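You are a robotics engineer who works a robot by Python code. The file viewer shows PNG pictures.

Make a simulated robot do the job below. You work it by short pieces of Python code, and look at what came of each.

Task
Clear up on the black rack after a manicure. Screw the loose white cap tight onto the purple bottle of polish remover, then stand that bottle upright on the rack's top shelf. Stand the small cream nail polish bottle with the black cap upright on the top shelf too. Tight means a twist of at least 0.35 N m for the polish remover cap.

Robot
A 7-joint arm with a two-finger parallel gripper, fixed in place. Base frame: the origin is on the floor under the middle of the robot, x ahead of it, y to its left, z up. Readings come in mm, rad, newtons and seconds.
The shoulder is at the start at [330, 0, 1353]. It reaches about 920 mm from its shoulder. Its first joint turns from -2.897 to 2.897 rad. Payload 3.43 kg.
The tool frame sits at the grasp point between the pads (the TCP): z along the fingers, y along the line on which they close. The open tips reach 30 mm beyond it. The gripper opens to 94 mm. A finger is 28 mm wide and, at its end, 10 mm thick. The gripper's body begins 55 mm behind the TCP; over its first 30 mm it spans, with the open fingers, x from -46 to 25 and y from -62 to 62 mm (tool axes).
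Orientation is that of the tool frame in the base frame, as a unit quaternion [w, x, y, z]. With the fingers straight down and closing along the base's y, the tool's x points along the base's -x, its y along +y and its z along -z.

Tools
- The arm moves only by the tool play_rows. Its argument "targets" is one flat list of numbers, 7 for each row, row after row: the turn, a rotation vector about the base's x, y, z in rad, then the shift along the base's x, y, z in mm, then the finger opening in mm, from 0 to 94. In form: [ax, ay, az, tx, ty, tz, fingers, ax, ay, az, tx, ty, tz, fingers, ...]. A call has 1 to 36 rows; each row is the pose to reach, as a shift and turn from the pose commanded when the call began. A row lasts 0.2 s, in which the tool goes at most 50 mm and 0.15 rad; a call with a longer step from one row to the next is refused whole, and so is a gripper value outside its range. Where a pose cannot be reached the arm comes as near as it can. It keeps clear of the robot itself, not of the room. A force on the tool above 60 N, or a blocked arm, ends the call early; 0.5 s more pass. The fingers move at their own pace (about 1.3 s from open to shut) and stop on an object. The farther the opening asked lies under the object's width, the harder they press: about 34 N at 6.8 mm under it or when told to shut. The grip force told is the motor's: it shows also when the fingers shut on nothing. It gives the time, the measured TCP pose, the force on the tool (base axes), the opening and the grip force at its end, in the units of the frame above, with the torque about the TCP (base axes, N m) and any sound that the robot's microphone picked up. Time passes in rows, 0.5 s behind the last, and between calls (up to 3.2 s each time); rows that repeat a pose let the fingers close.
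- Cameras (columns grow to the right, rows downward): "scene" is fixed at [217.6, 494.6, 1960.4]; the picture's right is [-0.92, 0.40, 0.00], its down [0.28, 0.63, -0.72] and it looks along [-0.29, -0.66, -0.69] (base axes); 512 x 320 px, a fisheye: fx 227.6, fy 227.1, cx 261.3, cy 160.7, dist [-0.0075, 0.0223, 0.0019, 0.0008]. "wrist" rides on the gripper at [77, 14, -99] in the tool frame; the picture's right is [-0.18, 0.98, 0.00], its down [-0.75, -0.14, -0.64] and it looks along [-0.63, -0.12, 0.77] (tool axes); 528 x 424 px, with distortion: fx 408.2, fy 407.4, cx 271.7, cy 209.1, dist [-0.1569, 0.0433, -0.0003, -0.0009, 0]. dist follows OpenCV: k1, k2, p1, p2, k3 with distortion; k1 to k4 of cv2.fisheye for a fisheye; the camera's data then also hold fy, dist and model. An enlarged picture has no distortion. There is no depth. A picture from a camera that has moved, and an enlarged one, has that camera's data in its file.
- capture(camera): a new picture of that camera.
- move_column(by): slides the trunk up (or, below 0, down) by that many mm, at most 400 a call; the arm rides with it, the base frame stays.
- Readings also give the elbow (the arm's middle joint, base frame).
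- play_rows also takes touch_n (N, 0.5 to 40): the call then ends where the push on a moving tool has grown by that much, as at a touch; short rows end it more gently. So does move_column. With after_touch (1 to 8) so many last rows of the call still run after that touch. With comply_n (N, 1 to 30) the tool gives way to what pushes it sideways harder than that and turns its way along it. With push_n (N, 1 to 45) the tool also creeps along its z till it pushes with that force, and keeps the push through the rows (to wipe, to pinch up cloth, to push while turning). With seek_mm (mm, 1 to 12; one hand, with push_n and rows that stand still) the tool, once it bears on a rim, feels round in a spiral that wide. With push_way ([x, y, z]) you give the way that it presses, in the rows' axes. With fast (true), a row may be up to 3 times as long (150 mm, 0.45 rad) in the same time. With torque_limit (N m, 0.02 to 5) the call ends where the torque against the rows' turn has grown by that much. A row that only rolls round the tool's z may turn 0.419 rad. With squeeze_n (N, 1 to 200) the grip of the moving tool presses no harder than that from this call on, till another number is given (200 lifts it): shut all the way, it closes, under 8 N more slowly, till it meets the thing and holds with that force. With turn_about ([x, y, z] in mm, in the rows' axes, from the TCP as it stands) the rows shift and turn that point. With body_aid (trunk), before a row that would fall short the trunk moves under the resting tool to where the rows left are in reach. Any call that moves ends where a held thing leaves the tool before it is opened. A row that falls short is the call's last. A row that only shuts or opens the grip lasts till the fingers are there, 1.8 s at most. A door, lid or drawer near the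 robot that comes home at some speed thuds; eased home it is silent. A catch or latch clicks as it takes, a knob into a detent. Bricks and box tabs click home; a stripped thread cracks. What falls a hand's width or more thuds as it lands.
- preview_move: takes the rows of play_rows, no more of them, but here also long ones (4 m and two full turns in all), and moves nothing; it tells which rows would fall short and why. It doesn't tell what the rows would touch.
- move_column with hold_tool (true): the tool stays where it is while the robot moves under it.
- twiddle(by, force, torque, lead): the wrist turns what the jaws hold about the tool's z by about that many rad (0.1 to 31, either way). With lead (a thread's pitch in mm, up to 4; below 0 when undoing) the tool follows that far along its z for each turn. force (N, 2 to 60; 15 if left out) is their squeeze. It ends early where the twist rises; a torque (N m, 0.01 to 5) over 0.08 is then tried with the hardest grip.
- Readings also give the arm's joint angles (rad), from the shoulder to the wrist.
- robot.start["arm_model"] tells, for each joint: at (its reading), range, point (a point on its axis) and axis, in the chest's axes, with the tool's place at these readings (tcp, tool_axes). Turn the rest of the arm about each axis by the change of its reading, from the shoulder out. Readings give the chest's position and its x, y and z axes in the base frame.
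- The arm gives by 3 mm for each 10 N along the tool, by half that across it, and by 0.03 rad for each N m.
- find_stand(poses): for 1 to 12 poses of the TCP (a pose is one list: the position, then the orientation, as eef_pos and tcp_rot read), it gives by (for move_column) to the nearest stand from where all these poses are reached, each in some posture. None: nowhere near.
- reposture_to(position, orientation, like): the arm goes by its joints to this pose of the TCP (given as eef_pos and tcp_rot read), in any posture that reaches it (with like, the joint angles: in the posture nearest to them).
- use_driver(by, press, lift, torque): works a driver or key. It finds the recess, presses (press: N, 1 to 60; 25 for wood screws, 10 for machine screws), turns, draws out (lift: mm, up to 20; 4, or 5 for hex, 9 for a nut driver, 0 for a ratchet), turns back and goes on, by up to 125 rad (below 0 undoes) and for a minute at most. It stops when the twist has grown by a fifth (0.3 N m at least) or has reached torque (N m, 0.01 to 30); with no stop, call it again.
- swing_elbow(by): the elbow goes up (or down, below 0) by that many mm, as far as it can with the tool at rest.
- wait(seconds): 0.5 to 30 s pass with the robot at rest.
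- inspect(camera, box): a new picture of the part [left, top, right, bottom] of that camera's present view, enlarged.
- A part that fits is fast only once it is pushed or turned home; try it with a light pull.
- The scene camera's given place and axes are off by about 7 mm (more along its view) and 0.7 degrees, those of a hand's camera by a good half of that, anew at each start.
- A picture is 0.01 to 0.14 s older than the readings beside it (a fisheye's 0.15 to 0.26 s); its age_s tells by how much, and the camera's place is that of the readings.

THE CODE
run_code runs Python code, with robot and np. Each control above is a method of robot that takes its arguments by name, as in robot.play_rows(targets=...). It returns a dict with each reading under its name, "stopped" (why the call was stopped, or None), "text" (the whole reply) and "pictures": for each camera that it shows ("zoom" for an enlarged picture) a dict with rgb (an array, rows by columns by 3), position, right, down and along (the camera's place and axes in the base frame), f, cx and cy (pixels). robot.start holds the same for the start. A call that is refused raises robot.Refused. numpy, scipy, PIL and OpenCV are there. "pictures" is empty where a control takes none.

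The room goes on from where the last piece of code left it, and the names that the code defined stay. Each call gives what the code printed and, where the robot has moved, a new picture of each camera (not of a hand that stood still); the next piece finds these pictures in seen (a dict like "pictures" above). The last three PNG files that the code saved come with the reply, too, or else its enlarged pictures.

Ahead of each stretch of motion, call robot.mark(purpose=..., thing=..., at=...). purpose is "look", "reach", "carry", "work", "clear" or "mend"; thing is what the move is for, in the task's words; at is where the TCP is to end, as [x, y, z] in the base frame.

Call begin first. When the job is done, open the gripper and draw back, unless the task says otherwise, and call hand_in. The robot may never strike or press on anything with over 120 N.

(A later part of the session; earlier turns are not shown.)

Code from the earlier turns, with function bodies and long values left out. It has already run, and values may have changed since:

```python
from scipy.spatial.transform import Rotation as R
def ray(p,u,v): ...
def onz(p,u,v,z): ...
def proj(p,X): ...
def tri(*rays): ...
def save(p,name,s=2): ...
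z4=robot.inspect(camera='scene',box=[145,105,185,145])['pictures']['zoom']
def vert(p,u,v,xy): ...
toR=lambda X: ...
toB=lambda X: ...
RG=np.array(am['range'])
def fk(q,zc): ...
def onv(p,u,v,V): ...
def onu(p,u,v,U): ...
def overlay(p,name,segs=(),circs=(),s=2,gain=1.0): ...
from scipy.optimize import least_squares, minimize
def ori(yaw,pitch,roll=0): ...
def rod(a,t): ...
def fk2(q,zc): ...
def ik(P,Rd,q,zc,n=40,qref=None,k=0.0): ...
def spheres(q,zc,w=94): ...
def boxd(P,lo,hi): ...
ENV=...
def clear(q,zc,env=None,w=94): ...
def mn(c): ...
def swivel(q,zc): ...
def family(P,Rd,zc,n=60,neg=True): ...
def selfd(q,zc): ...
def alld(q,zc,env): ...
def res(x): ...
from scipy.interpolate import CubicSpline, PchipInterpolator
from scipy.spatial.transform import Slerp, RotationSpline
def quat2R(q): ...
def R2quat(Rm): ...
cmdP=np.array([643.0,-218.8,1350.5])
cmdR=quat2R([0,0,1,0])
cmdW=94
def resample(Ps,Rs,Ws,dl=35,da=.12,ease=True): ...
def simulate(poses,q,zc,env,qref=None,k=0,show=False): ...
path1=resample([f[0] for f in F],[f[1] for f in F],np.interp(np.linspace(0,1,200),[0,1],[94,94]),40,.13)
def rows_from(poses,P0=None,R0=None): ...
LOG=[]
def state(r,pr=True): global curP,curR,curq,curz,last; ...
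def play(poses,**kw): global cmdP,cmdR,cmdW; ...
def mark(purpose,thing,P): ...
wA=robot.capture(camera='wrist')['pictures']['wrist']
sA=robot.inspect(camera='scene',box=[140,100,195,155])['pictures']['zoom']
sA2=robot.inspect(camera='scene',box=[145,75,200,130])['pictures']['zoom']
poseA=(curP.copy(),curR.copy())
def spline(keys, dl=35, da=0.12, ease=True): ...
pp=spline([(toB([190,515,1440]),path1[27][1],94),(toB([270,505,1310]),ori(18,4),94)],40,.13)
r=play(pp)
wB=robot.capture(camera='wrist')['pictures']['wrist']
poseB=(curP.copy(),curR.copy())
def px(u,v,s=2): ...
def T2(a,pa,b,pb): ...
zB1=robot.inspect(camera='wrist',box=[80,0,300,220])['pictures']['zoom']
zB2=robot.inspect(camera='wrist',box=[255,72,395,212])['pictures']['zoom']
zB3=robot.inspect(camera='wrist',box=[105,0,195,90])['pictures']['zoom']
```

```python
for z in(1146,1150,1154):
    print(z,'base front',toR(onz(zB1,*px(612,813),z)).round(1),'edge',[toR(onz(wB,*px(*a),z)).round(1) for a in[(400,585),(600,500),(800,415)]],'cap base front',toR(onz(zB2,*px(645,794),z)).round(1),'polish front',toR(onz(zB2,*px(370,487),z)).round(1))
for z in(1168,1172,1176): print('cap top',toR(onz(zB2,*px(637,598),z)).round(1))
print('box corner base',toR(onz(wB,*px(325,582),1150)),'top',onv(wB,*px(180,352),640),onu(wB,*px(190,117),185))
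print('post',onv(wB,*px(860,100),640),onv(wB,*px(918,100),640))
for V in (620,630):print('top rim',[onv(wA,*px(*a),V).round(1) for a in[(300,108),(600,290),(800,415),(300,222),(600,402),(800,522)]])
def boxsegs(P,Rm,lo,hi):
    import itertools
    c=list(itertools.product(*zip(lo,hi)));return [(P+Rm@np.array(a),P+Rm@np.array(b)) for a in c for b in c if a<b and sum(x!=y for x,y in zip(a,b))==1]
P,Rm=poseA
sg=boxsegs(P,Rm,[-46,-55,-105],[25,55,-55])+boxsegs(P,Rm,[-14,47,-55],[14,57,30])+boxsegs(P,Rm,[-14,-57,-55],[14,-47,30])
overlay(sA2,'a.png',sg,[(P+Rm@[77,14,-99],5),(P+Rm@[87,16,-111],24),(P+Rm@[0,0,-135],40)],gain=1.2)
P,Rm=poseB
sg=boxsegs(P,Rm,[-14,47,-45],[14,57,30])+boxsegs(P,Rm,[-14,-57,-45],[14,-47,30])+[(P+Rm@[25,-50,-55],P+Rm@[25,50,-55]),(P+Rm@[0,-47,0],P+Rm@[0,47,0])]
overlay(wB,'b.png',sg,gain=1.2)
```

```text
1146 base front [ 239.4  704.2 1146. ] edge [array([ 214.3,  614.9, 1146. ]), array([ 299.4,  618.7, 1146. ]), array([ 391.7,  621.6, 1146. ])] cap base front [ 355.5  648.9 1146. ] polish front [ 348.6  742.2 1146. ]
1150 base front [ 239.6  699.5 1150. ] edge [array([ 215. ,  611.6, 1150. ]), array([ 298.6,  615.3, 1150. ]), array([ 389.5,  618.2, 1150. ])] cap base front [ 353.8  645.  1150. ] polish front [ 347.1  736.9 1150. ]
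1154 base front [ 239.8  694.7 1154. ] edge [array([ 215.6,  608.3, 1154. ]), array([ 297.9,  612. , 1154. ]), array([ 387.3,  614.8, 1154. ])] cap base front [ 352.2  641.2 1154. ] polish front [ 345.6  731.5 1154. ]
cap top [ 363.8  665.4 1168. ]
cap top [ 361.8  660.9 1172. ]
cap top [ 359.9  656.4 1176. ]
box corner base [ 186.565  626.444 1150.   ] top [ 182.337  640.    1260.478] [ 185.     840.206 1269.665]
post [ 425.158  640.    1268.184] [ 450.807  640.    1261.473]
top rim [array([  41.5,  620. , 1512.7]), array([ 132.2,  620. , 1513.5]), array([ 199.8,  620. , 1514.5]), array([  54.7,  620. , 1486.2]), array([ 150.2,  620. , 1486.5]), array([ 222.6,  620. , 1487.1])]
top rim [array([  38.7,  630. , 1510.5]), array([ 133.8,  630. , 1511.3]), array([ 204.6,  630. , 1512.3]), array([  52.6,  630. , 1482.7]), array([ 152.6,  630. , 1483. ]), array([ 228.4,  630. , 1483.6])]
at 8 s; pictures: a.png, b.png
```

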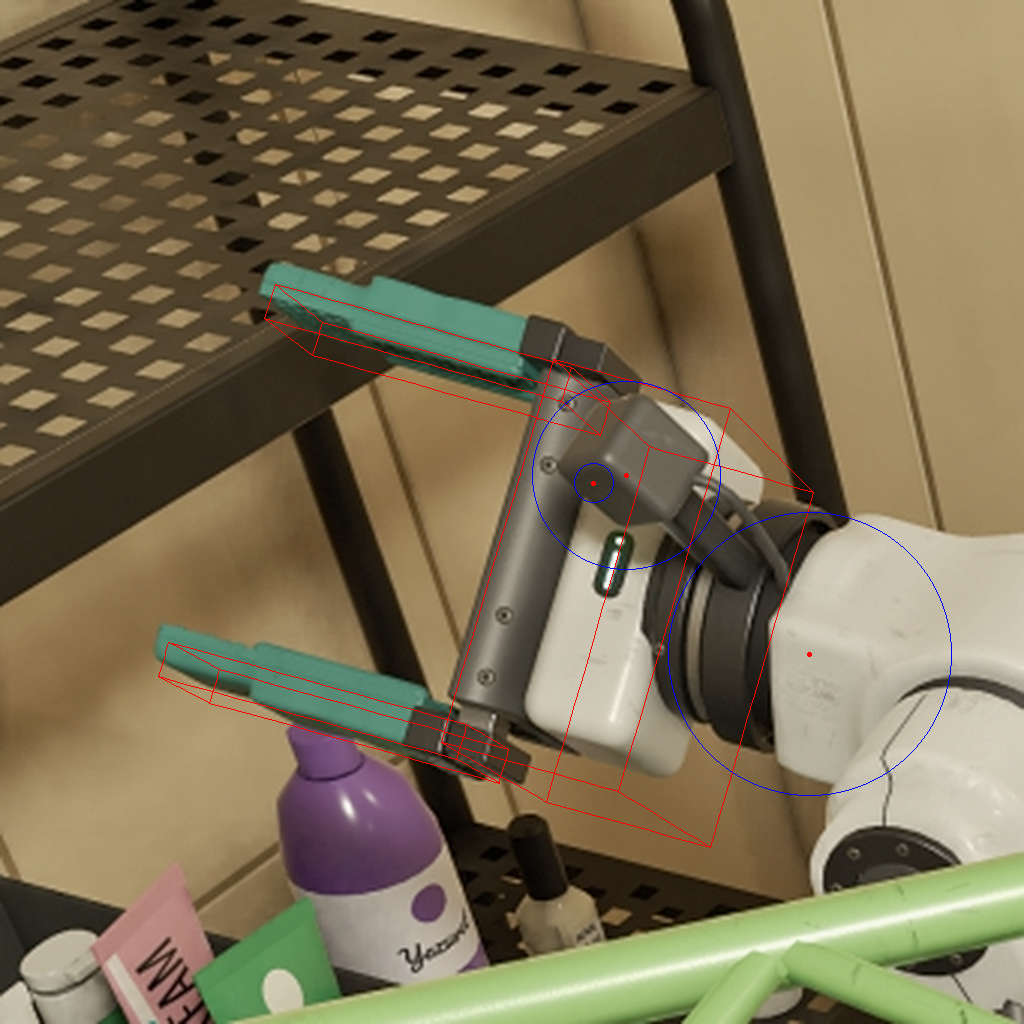

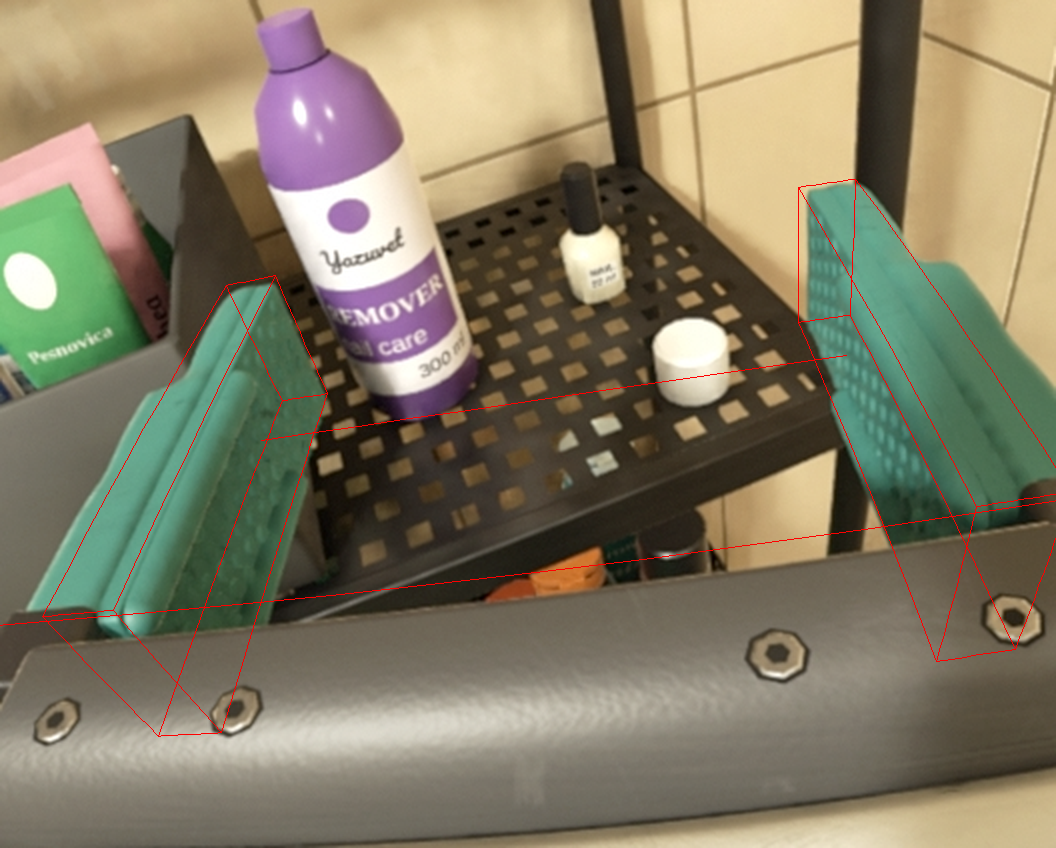

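```python
import itertools
def boxpts(lo,hi,st=12):
    ax=[np.linspace(a,b,max(2,int(np.ceil((b-a)/st))+1)) for a,b in zip(lo,hi)]
    G=np.array(list(itertools.product(*ax)));return G[((G==lo)|(G==hi)).any(1)]
BODY=boxpts([-46,-54,-105],[25,54,-55]);F1=boxpts([-14,0,0],[14,10,30],8);F2=boxpts([-15,-1,-55],[15,17,3],8);F3=boxpts([-25,0,-85],[20,15,-55],10)
def handpts(w):
    Fp=np.vstack([F1,F2,F3])+[0,w/2,0];return np.vstack([BODY,Fp,Fp*[1,-1,1]])
ENV3={'top':([-180,616,1483],[440,920,1516]),'mid':([-180,616,1118],[440,920,1150]),'low':([-180,616,0],[440,920,1118]),'postR':([412,614,0],[445,648,1620]),'handleR':([412,614,1570],[445,920,1625]),'postL':([-180,614,0],[-140,650,1620]),
      'box':([-170,622,1150],[188,850,1268]),'tubes':([-170,650,1150],[176,790,1320]),'yellow':([-170,630,1150],[20,790,1400]),'bag':([-170,650,1516],[85,900,1620]),'wall':([650,-900,0],[900,920,2400])}
def clr(q,zc,w,env=None):
    env=env or ENV3;p,Rt,pts,axs=fk2(q,zc);C,r,nm=spheres(q,zc,w);nm=np.array(nm);k=~np.isin(nm,['body','fing'])
    r=r.copy().astype(float);r[nm=='fl']=42;r[nm=='wrist']=47;r[nm=='fore']=42;r[nm=='upper']=60;r[nm=='cam']=23
    H=toR(p+handpts(w)@Rt.T);C=np.vstack([C[k],H]);r=np.r_[r[k],np.zeros(len(H))];nm=list(nm[k])+['hand']*len(H);out={}
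    for kk,(lo,hi) in env.items():
        d=boxd(C,lo,hi)-r;i=d.argmin();out[kk]=(round(d[i]),str(nm[i]))
    d=boxd(toB(C),[-185,-75,0],[10,75,zc+300])-r;i=d.argmin();out['col']=(round(d[i]),str(nm[i]))
    return out
def ik_sw(P,Rd,sw,zc,qi):
    def f(q):
        p,Rt,_,_=fk2(q,zc);return np.r_[(P-p)/300,R.from_matrix(Rd@Rt.T).as_rotvec(),(swivel(q,zc)-sw)/3000]
    o=least_squares(f,np.clip(qi,RG[:,0]+.04,RG[:,1]-.04),bounds=(RG[:,0]+.03,RG[:,1]-.03));return o.x,np.linalg.norm(o.fun[:6])
for c in([250,728],[290,665],[265,662]):
  for pitch in(0,25):
    print(c,pitch)
    for yaw in range(-45,66,10):
        Rd=ori(yaw,pitch);P=toB(c+[1323])-Rd[:,2]*8
        q,e=ik_sw(P,Rd,0,1400,[2.3,1,-.3,1.5,1,-1.2,2.3])
        print('  ',yaw,q.round(2),round(e,3),round(swivel(q,1400)),mn(clr(q,1400,40)))
```

```text
[250, 728] 0
   -45 [ 1.85  1.36  0.06  0.4   1.57 -1.86  1.77] 0.022 0 ('postR', (-7, 'wrist'))
   -35 [ 1.87  1.09  0.02  0.97  1.62 -1.69  2.06] 0.0 0 ('postR', (14, 'wrist'))
   -25 [ 1.87  0.94 -0.01  1.26  1.54 -1.53  2.2 ] 0.0 0 ('tubes', (38, 'hand'))
   -15 [ 1.87  0.83 -0.04  1.48  1.42 -1.37  2.32] 0.0 0 ('box', (28, 'hand'))
   -5 [ 1.85  0.74 -0.07  1.65  1.25 -1.22  2.45] 0.0 0 ('box', (16, 'hand'))
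   5 [ 1.83  0.67 -0.11  1.77  1.03 -1.09  2.59] 0.0 0 ('box', (9, 'hand'))
   15 [ 1.79  0.61 -0.16  1.85  0.76 -0.98  2.76] 0.0 0 ('tubes', (-2, 'hand'))
   25 [ 1.73  0.57 -0.2   1.88  0.45 -0.89  2.96] 0.0 0 ('tubes', (-14, 'hand'))
   35 [ 1.39  0.57  0.14  1.87  0.15 -0.88  2.97] 0.0 11 ('tubes', (-25, 'hand'))
   45 [ 1.08  0.64  0.46  1.83 -0.15 -0.82  2.97] 0.0 22 ('tubes', (-37, 'hand'))
   55 [ 0.82  0.77  0.77  1.74 -0.45 -0.68  2.97] 0.0 36 ('yellow', (-54, 'fore'))
   65 [ 0.64  1.01  1.1   1.63 -0.79 -0.43  2.97] 0.001 55 ('yellow', (-79, 'fore'))
[250, 728] 25
   -45 [ 1.85  1.43 -0.2   0.53  1.43 -1.87  1.85] 0.0 0 ('top', (-19, 'fore'))
   -35 [ 1.85  1.19 -0.08  1.02  1.32 -1.84  2.15] 0.0 0 ('postR', (9, 'wrist'))
   -25 [ 1.85  1.07 -0.08  1.27  1.23 -1.75  2.34] 0.0 0 ('top', (11, 'cam'))
   -15 [ 1.84  0.98 -0.1   1.46  1.12 -1.66  2.49] 0.0 0 ('top', (11, 'cam'))
   -5 [ 1.83  0.9  -0.12  1.6   0.97 -1.58  2.64] 0.0 0 ('top', (11, 'cam'))
   5 [ 1.8   0.85 -0.15  1.71  0.79 -1.52  2.79] 0.0 0 ('top', (11, 'cam'))
   15 [ 1.76  0.8  -0.17  1.78  0.59 -1.47  2.93] 0.0 0 ('tubes', (-1, 'hand'))
   25 [ 1.57  0.78 -0.02  1.81  0.31 -1.48  2.97] 0.0 7 ('tubes', (-8, 'hand'))
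   35 [ 1.35  0.8   0.2   1.79  0.02 -1.45  2.97] 0.0 17 ('tubes', (-12, 'hand'))
   45 [ 1.13  0.85  0.42  1.74 -0.27 -1.37  2.97] 0.0 26 ('yellow', (-25, 'fore'))
   55 [ 0.92  0.97  0.68  1.66 -0.59 -1.22  2.97] 0.0 39 ('yellow', (-59, 'fore'))
   65 [ 0.71  1.21  1.05  1.55 -0.98 -0.92  2.97] 0.001 60 ('yellow', (-80, 'fore'))
[290, 665] 0
   -45 [ 1.96  1.36  0.08  0.4   1.57 -1.95  1.78] 0.047 0 ('postR', (16, 'hand'))
   -35 [ 1.97  1.14  0.03  0.86  1.65 -1.8   2.01] 0.0 0 ('postR', (17, 'hand'))
   -25 [ 1.98  0.98  0.01  1.19  1.6  -1.63  2.17] 0.0 0 ('postR', (35, 'hand'))
   -15 [ 1.99  0.86 -0.02  1.43  1.5  -1.47  2.29] 0.0 0 ('postR', (51, 'hand'))
   -5 [ 1.98  0.76 -0.05  1.61  1.35 -1.32  2.4 ] 0.0 0 ('box', (60, 'hand'))
   5 [ 1.96  0.68 -0.09  1.76  1.16 -1.19  2.53] 0.0 0 ('box', (46, 'hand'))
   15 [ 1.93  0.61 -0.13  1.86  0.92 -1.06  2.68] 0.0 0 ('box', (35, 'hand'))
   25 [ 1.88  0.57 -0.18  1.92  0.64 -0.96  2.85] 0.0 0 ('box', (22, 'hand'))
   35 [ 1.7   0.54 -0.06  1.93  0.32 -0.91  2.97] 0.0 4 ('box', (10, 'hand'))
   45 [ 1.35  0.56  0.28  1.91  0.03 -0.89  2.97] 0.0 15 ('box', (9, 'hand'))
   55 [ 1.06  0.66  0.59  1.85 -0.26 -0.8   2.97] 0.0 27 ('tubes', (0, 'hand'))
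   65 [ 0.83  0.82  0.89  1.76 -0.57 -0.63  2.97] 0.001 41 ('box', (-24, 'fore'))
[290, 665] 25
   -45 [ 1.97  1.49 -0.35  0.4   1.57 -1.92  1.75] 0.015 0 ('postR', (1, 'hand'))
   -35 [ 1.96  1.23 -0.08  0.95  1.36 -1.92  2.09] 0.0 0 ('top', (11, 'cam'))
   -25 [ 1.96  1.09 -0.07  1.22  1.3  -1.83  2.28] 0.0 0 ('top', (12, 'cam'))
   -15 [ 1.96  1.   -0.08  1.42  1.2  -1.73  2.43] 0.0 0 ('top', (14, 'cam'))
   -5 [ 1.95  0.92 -0.1   1.58  1.07 -1.65  2.58] 0.0 0 ('top', (16, 'cam'))
   5 [ 1.93  0.85 -0.13  1.71  0.9  -1.58  2.72] 0.0 0 ('top', (17, 'cam'))
   15 [ 1.9   0.8  -0.16  1.8   0.72 -1.52  2.86] 0.0 0 ('top', (17, 'cam'))
   25 [ 1.82  0.77 -0.14  1.85  0.49 -1.5   2.97] 0.0 2 ('top', (16, 'cam'))
   35 [ 1.58  0.76  0.08  1.86  0.2  -1.51  2.97] 0.0 11 ('top', (15, 'cam'))
   45 [ 1.36  0.79  0.28  1.83 -0.09 -1.46  2.97] 0.0 20 ('top', (13, 'cam'))
   55 [ 1.15  0.87  0.51  1.77 -0.39 -1.35  2.97] 0.0 30 ('tubes', (1, 'hand'))
   65 [ 0.94  1.01  0.79  1.68 -0.71 -1.16  2.97] 0.001 43 ('yellow', (-35, 'fore'))
[265, 662] 0
   -45 [ 1.95  1.22  0.06  0.69  1.66 -1.96  1.94] 0.0 0 ('postR', (28, 'fl'))
   -35 [ 1.96  1.02  0.03  1.09  1.67 -1.78  2.13] 0.0 0 ('postR', (40, 'hand'))
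   -25 [ 1.97  0.89  0.01  1.35  1.6  -1.62  2.25] 0.0 0 ('tubes', (53, 'hand'))
   -15 [ 1.98  0.79 -0.02  1.56  1.49 -1.47  2.35] 0.0 0 ('tubes', (54, 'hand'))
   -5 [ 1.97  0.7  -0.05  1.72  1.33 -1.32  2.46] 0.0 0 ('box', (41, 'hand'))
   5 [ 1.95  0.63 -0.09  1.86  1.13 -1.19  2.58] 0.0 0 ('box', (27, 'hand'))
   15 [ 1.91  0.56 -0.14  1.95  0.88 -1.08  2.72] 0.0 0 ('box', (14, 'hand'))
   25 [ 1.86  0.52 -0.19  2.    0.59 -0.98  2.89] 0.0 0 ('box', (9, 'hand'))
   35 [ 1.62  0.5   0.01  2.01  0.28 -0.95  2.97] 0.0 6 ('box', (9, 'hand'))
   45 [ 1.26  0.53  0.35  1.98 -0.01 -0.92  2.97] 0.0 17 ('tubes', (1, 'hand'))
   55 [ 0.97  0.63  0.65  1.92 -0.3  -0.82  2.97] 0.0 27 ('tubes', (-9, 'hand'))
   65 [ 0.75  0.81  0.93  1.82 -0.59 -0.64  2.97] 0.001 42 ('yellow', (-31, 'fore'))
[265, 662] 25
   -45 [ 1.99  1.27 -0.21  0.86  1.53 -1.98  2.01] 0.0 -10 ('top', (11, 'cam'))
   -35 [ 1.94  1.13 -0.06  1.16  1.37 -1.94  2.2 ] 0.0 0 ('top', (11, 'cam'))
   -25 [ 1.95  1.02 -0.06  1.37  1.3  -1.85  2.36] 0.0 0 ('top', (12, 'cam'))
   -15 [ 1.95  0.94 -0.08  1.55  1.2  -1.76  2.5 ] 0.0 0 ('top', (15, 'cam'))
   -5 [ 1.94  0.87 -0.1   1.7   1.06 -1.67  2.64] 0.0 0 ('top', (17, 'cam'))
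   5 [ 1.92  0.81 -0.13  1.81  0.89 -1.61  2.77] 0.0 0 ('top', (19, 'cam'))
   15 [ 1.88  0.76 -0.16  1.89  0.69 -1.56  2.9 ] 0.0 0 ('top', (19, 'cam'))
   25 [ 1.75  0.73 -0.07  1.94  0.44 -1.55  2.97] 0.0 4 ('top', (18, 'cam'))
   35 [ 1.52  0.73  0.12  1.94  0.16 -1.55  2.97] 0.0 13 ('top', (16, 'cam'))
   45 [ 1.3   0.77  0.31  1.91 -0.13 -1.5   2.97] 0.0 20 ('tubes', (0, 'hand'))
   55 [ 1.09  0.84  0.53  1.85 -0.42 -1.39  2.97] 0.0 30 ('tubes', (-7, 'hand'))
   65 [ 0.87  0.99  0.8   1.75 -0.73 -1.19  2.97] 0.001 43 ('yellow', (-37, 'fore'))
at 8 s; pictures: none, as the robot has not moved
```

```python
def sim2(poses,env=None,show=False,q=None):
    q=curq.copy() if q is None else q;worst=(999,)
    for i,(P,Rm,w) in enumerate(poses):
        q,e=ik(P,Rm,q,curz,30);c=mn(clr(q,curz,w,env))
        if show: print(i,q.round(2),toR(P).round(),round(swivel(q,curz)),c,round(e,3))
        if c[1][0]<worst[0]: worst=(c[1][0],i,c)
    return len(poses),q.round(2),round(swivel(q,curz)),worst
def K(c,yaw,pitch,w,off=0,roll=0):
    Rd=ori(yaw,pitch,roll);return (toB(c)-Rd[:,2]*off,Rd,w)
pp=spline([K([275,585,1335],0,8,65),K([250,728,1327],-15,10,50,75)],35,.12)
s=sim2(pp);pv=robot.preview_move(targets=rows_from(pp))['text'];print(s,pv)
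if s[3][0]>15 and pv.startswith('every'):
    mark('reach','purple bottle of polish remover',toB([251,723,1327]))
    r=play(pp)
    wC=robot.capture(camera='wrist')['pictures']['wrist'];poseC=(curP.copy(),curR.copy());overlay(wC,'a.png',gain=1.3)
```

```text
(6, array([ 2.19,  0.99, -0.37,  1.56,  1.55, -1.4 ,  2.55]), -17, (37, 5, ('top', (37, 'cam')))) every row is in reach
t 9.5 stop None P [ 268.5  658.5 1339.8] yaw -14.9 pitch 9.8 roll -0.1 F [-0.6 -0.  -0.1] T [ 0.     0.014 -0.03 ] w 50.0 0.1
   q [ 2.169  0.981 -0.347  1.564  1.536 -1.407  2.546] zc 1352.3 sw -16 {"joints allow a turn about the tool's z of": [0.349, -5.411]}
at 9 s; pictures: scene, wrist, a.png
```

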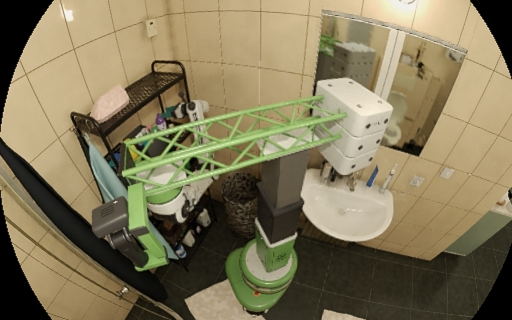

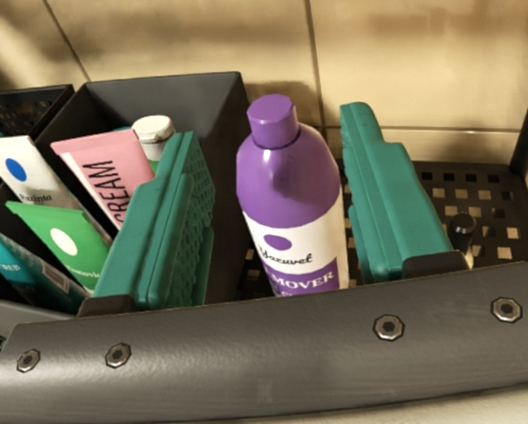

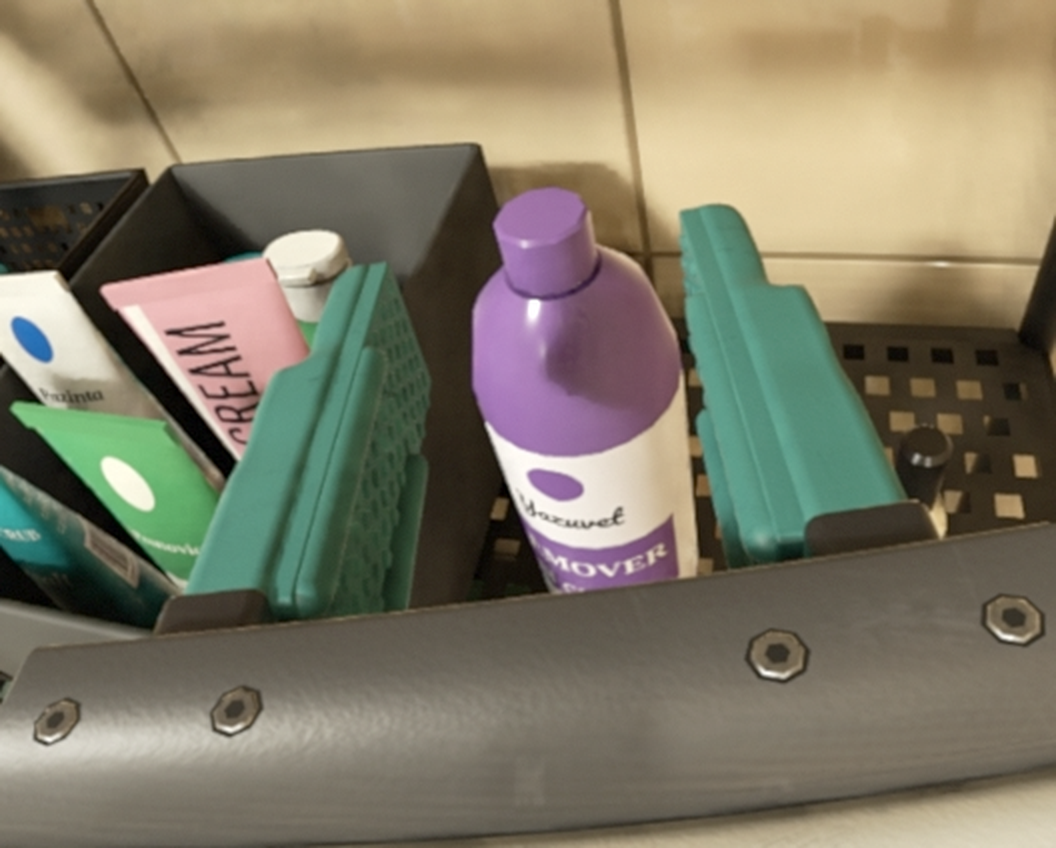

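```python
zC1=robot.inspect(camera='wrist',box=[165,70,385,290])['pictures']['zoom']
zC2=robot.inspect(camera='wrist',box=[380,130,528,278])['pictures']['zoom']
sC=robot.inspect(camera='scene',box=[148,95,198,145])['pictures']['zoom']
overlay(zC1,'a.png',gain=1.3);overlay(zC2,'b.png',gain=1.6);overlay(sC,'c.png',gain=1.3)
print(T2(zB3,(455,103),wC,(541,215)),T2(zB1,(489,440),wC,(555,485)),T2(zB2,(300,85),wC,(926,441)))
```

```text
(array([ 248.8,  725.6, 1324.6]), array([0.5, 0.5])) (array([ 246.3,  697.6, 1256.5]), array([0.7, 0.7])) (array([ 351.4,  751.8, 1217.5]), array([0.3, 0.3]))
at 9 s; pictures: a.png, b.png, c.png
```

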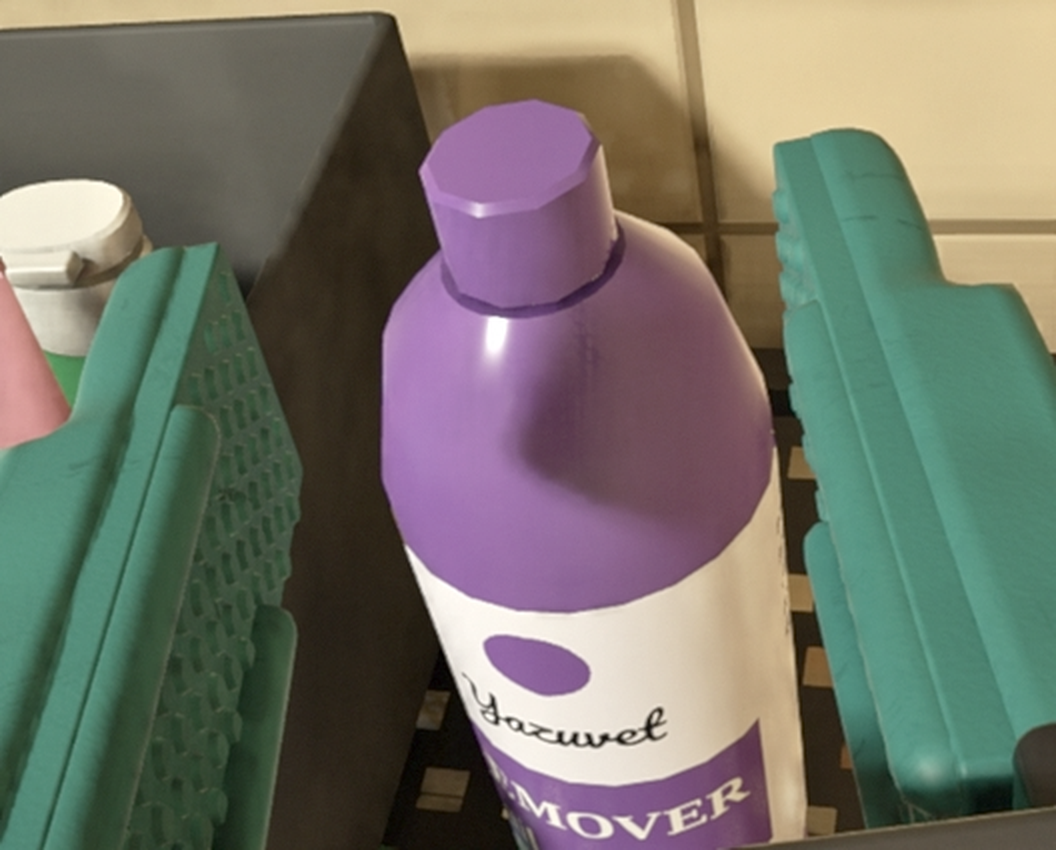

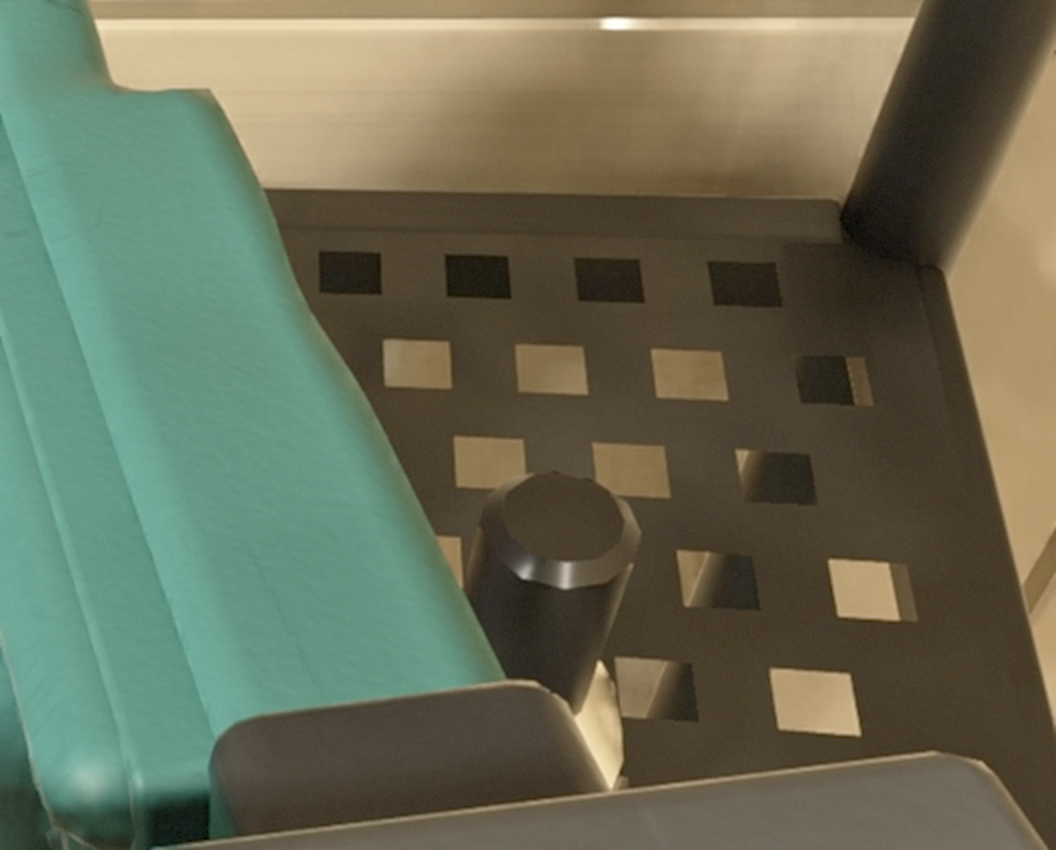

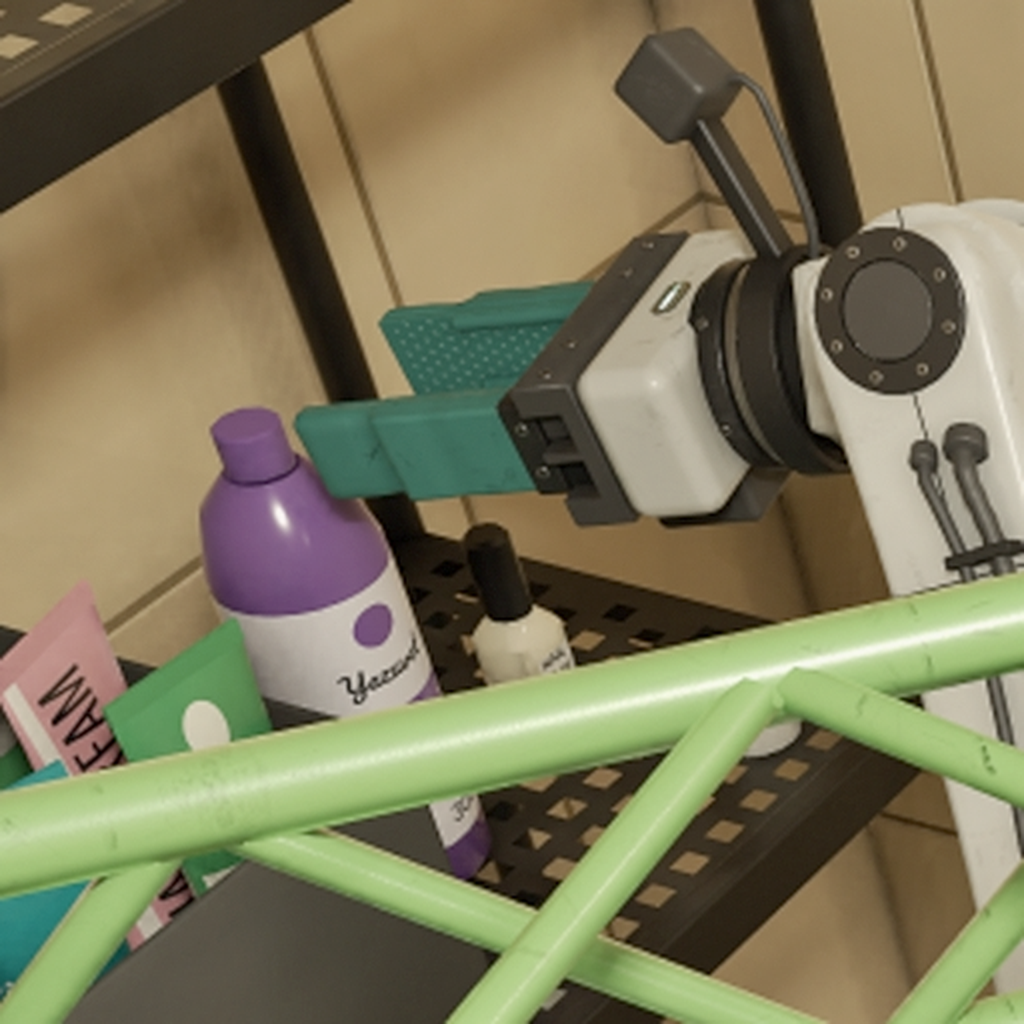

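```python
def corr(p,x):
    Rc=np.array([p['right'],p['down'],p['along']]).T
    Rn=Rc@R.from_rotvec(x[:3]).as_matrix();o=dict(p);o['position']=np.array(p['position'])+Rc@x[3:6]
    o['right'],o['down'],o['along']=Rn.T;return o
isscene=lambda p:abs(p['position'][2]-1960.4)<1
OBS={'neck':[(zB3,455,103),(zC1,510,151),(z4,384,326),(sC,246,424)],
'dot':[(zB1,489,440),(zC1,537,665),(z4,514,532)],
'polish':[(zB2,300,85),(zC2,563,517),(z4,630,440)],
'h2':[(zB2,459,151),(zC2,835,380)],'h3':[(zB2,455,208),(zC2,777,477)],'h4':[(zB2,537,236),(zC2,873,591)],'h5':[(zB2,540,299),(zC2,815,702)],
'green':[(wB,71,185),(wC,165,421),(sA,365,495)],'pink':[(wB,91,124),(wC,268,257),(sA,231,461),(wA,341,578)][:3]}
FING=[(zC1,poseC,50,-1,1,218,243),(zC1,poseC,50,1,1,775,143),(zC1,poseC,50,-1,-1,303,470),(wB,poseB,94.1,-1,1,273,284),(wB,poseB,94.1,1,1,808,191),(wB,poseB,94.1,-1,-1,325,398),(wB,poseB,94.1,1,-1,808,325),(sC,poseC,50,1,1,380,322)]
def ang_res(p,X,u,v):
    o,d=ray(p,*px(u,v));e=(X-o);L=np.linalg.norm(e);e=e/L-d
    sig=(0.8 if isscene(p) else 0.35+L*.0006)/L
    return np.array([e@p['right'],e@p['down']])/sig
def BA():
    global XW,XS,PTS
    names=list(OBS);X0=[tri(*[ray(p,*px(u,v)) for p,u,v in OBS[n]])[0] for n in names]
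    def f(x):
        cc=lambda p:corr(p,x[6:12] if isscene(p) else x[:6])
        out=[x[:3]/.005,x[3:6]/2.5,x[6:9]/.01,x[9:12]/7,x[12:15]/[1,.6,.6]]
        for i,n in enumerate(names):
            for p,u,v in OBS[n]: out.append(ang_res(cc(p),x[15+3*i:18+3*i],u,v))
        for p,(P,Rm),w,sy,sx,u,v in FING: out.append(ang_res(cc(p),P+Rm@[sx*(14+x[13]),sy*(w/2+x[12]),30+x[14]],u,v))
        return np.concatenate(out)
    o=least_squares(f,np.r_[np.zeros(15),np.ravel(X0)],x_scale=np.r_[[.005]*3,[2]*3,[.005]*3,[2]*6,[2]*3*len(names)],diff_step=None)
    XW,XS=o.x[:6],o.x[6:12];PTS={n:o.x[15+3*i:18+3*i] for i,n in enumerate(names)}
    sd=np.sqrt(np.diag(np.linalg.inv(o.jac.T@o.jac)))
    print('wrist',np.degrees(XW[:3]),XW[3:],'scene',np.degrees(XS[:3]),XS[3:],o.x[12:15],'rms',np.sqrt(np.mean(o.fun**2)),abs(o.fun).max())
    for i,n in enumerate(names): print(n,toR(PTS[n]).round(1),sd[15+3*i:18+3*i].round(1))
BA()
cw=lambda p:corr(p,XS if isscene(p) else XW)
def ring(c,r,n=24):
    P=[toB(np.array(c)+[r*np.cos(a),r*np.sin(a),0]) for a in np.linspace(0,2*np.pi,n+1)];return list(zip(P[:-1],P[1:]))
nk=toR(PTS['neck']);zs=np.mean([PTS[h][2] for h in('h2','h3','h4','h5')])
sg=ring(nk,10)+ring(nk-[0,0,17],10.5)+ring([nk[0],nk[1],zs],26)+ring([nk[0],nk[1],1272],27)
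overlay(cw(zB1),'a.png',sg,gain=1.3);overlay(cw(zC1),'b.png',sg,gain=1.3)
```

```text
wrist [ 0.05  -0.097  0.187] [-0.285 -1.22   1.691] scene [ 0.04   0.229 -0.296] [-1.578  4.963 -1.179] [ 0.775 -0.314  0.056] rms 0.4454945716148356 1.0428270393316126
neck [ 248.9  726.2 1325.4] [1.  0.7 0.9]
dot [ 246.1  698.7 1257.4] [0.9 0.7 1.1]
polish [ 350.7  752.4 1218.1] [1.1 1.6 1.6]
h2 [ 405.9  837.2 1149.5] [1.6 2.9 2.5]
h3 [ 396.   817.1 1149.3] [1.5 2.6 2.4]
h4 [ 405.1  796.4 1150.1] [1.4 2.4 2.3]
h5 [ 396.   776.6 1149.6] [1.3 2.1 2.1]
green [ 171.8  668.1 1314.3] [0.9 0.6 0.9]
pink [ 171.3  724.7 1314.4] [1.1 0.6 0.9]
at 9 s; pictures: a.png, b.png
```

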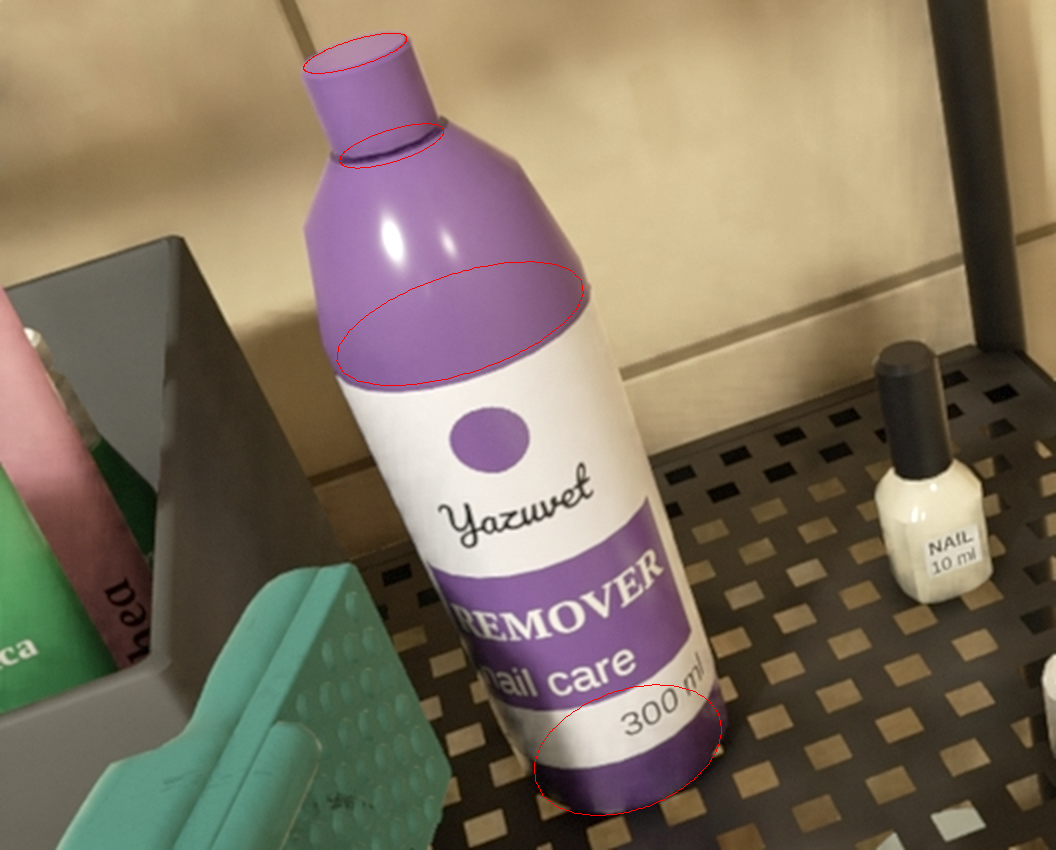

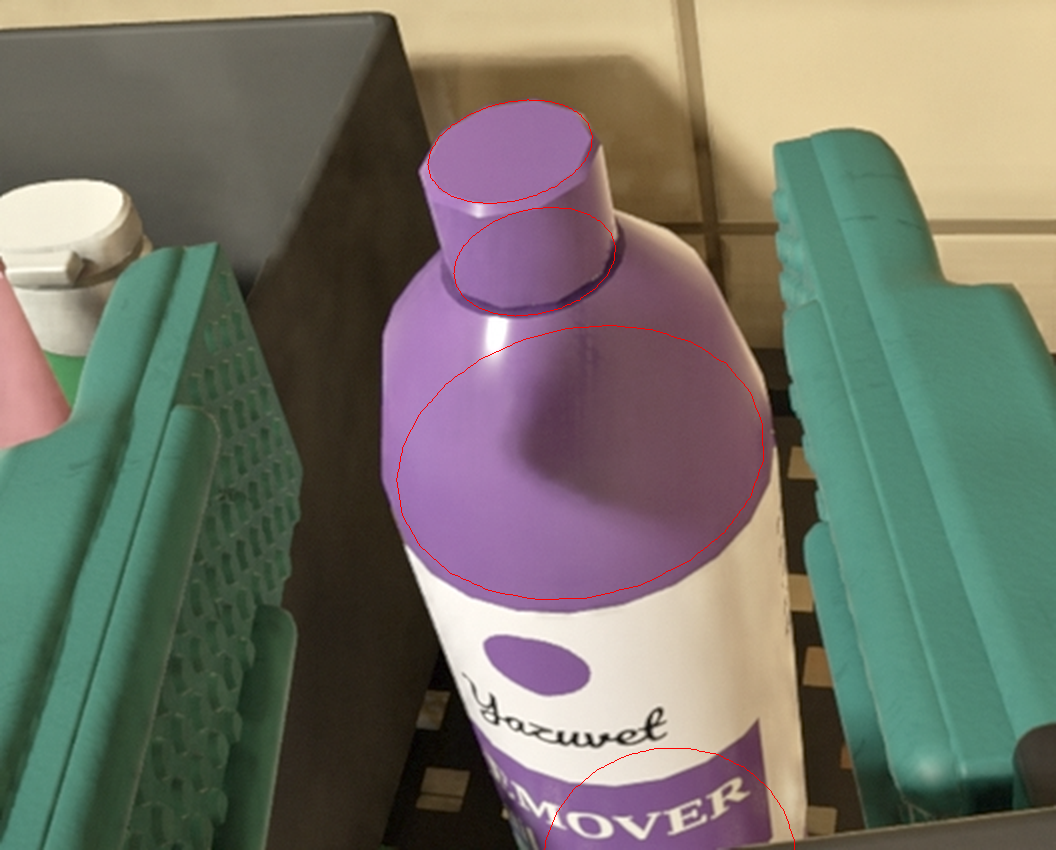

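```python
def fitcirc(p,pix,z=None,r=None):
    def f(x):
        zz=z if z is not None else x[2];rr=r if r is not None else x[2]
        return [np.linalg.norm(toR(onz(p,*px(*a),zz))[:2]-x[:2])-rr for a in pix]
    z0=z if z is not None else fitcirc.z0
    c=np.mean([toR(onz(p,*px(*a),z0)) for a in pix],0)
    o=least_squares(f,[c[0],c[1],13 if z is not None else z0]);return o.x.round(2),np.abs(o.fun).max().round(2)
print('cap base',fitcirc(cw(zB2),[(543,738),(556,762),(582,783),(617,792),(655,794),(692,785),(723,769),(745,745),(753,718)],1150))
for z in(1169,1171,1173):print('cap top',z,fitcirc(cw(zB2),[(541,607),(556,637),(610,657),(672,651),(716,625),(735,587),(720,558),(668,540),(605,547),(558,573)],z))
print('edge',[toR(onz(cw(wB),*px(*a),1150)).round(1) for a in[(300,620),(400,580),(600,500),(800,415)]],toR(onz(cw(zB2),*px(1000,815),1150)))
pp=spline([K([nk[0],nk[1],1325.5],-15,10,44,5)],25,.1)
print(sim2(pp))
r=play(pp)
wD0=robot.inspect(camera='wrist',box=[165,90,385,310])['pictures']['zoom'];overlay(cw(wD0),'a.png',sg,gain=1.3)
print('neck in tool',curR.T@(PTS['neck']-curP))
```

```text
cap base (array([360.69, 660.96,  15.44]), np.float64(0.13))
cap top 1169 (array([363.35, 666.65,  13.69]), np.float64(0.53))
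cap top 1171 (array([362.38, 664.38,  13.57]), np.float64(0.52))
cap top 1173 (array([361.41, 662.12,  13.45]), np.float64(0.52))
edge [array([ 174.2,  615.7, 1150. ]), array([ 215.2,  616.6, 1150. ]), array([ 298.5,  617.8, 1150. ]), array([ 389.2,  620.3, 1150. ])] [ 393.585  619.107 1150.   ]
(4, array([ 2.07,  0.99, -0.39,  1.51,  1.47, -1.31,  2.54]), -17, (26, 1, ('top', (26, 'cam'))))
t 10.7 stop None P [ 250.2  724.4 1326.6] yaw -15.1 pitch 9.9 roll -0.0 F [ 0.8  0.3 -0.5] T [ 0.035 -0.021 -0.01 ] w 44.1 0.1
   q [ 2.072  0.995 -0.396  1.499  1.475 -1.302  2.529] zc 1353.4 sw -18 {"joints allow a turn about the tool's z of": [0.524, -5.411]}
neck in tool [-0.864 -0.809  2.281]
at 11 s; pictures: scene, wrist, a.png
```

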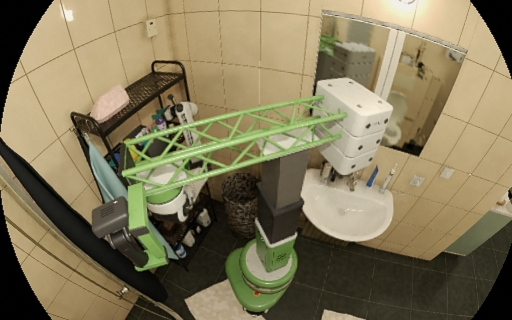

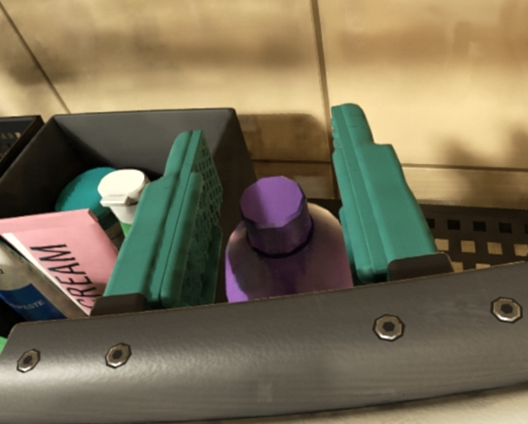

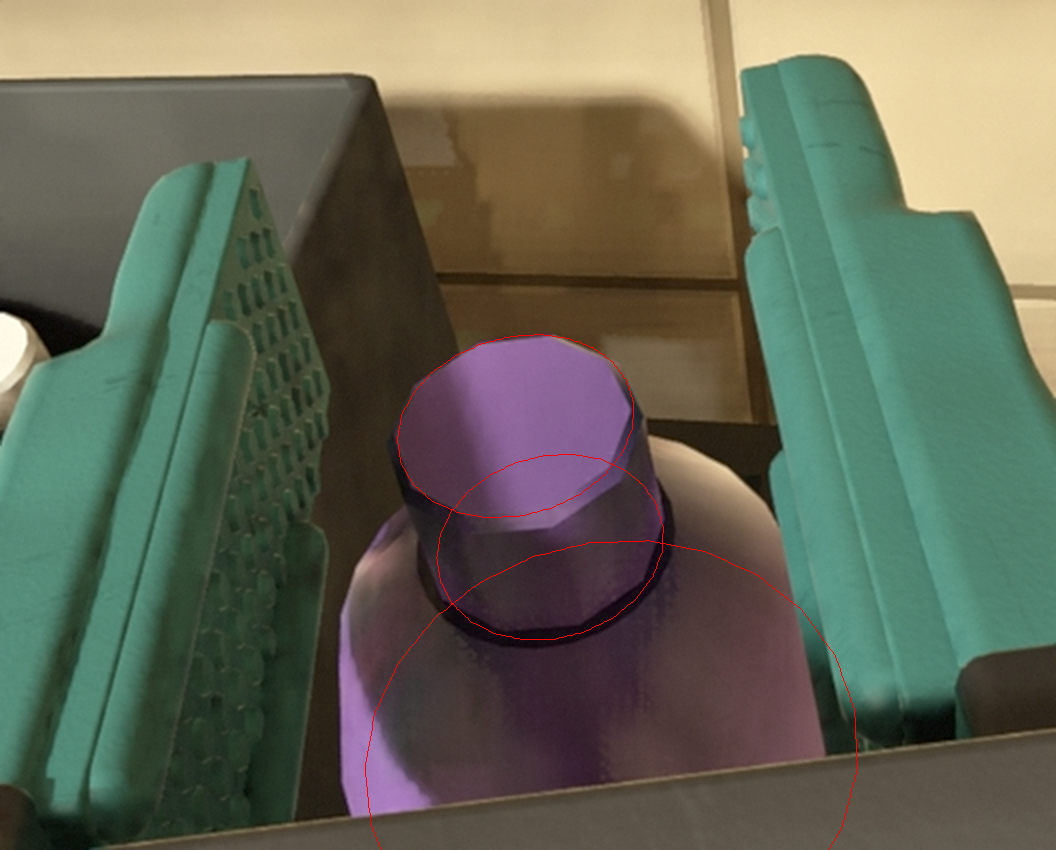

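```python
def rebase():
    global cmdP,cmdR
    cmdP,cmdR=curP.copy(),curR.copy()
rebase();Pgr=curP.copy();Rgr=curR.copy()
r=play([(cmdP,cmdR,10)])
if 17<r['grip_width']<24:
    mark('carry','purple bottle of polish remover',toB([282,658,1326]))
    r=play([(cmdP+[0,0,4],cmdR,10),(cmdP+toB([2,-4,11]),cmdR,10)])
wD=robot.inspect(camera='wrist',box=[165,90,385,310])['pictures']['zoom'];poseD=(curP.copy(),curR.copy());overlay(wD,'a.png',gain=1.3)
sD=robot.inspect(camera='scene',box=[148,100,198,150])['pictures']['zoom'];overlay(sD,'b.png',gain=1.3)
```

```text
t 11.6 stop None P [ 250.   724.8 1326.3] yaw -15.2 pitch 10.0 roll -0.1 F [-0.4 -0.2  0.8] T [ 0.049 -0.035  0.04 ] w 25.2 34.0
   q [ 2.07   0.993 -0.396  1.499  1.475 -1.302  2.527] zc 1353.4 sw -18 {'mean force': [0.07, 0.24, -0.2], "joints allow a turn about the tool's z of": [0.524, -5.411]}
at 12 s; pictures: scene, wrist, a.png, b.png
```

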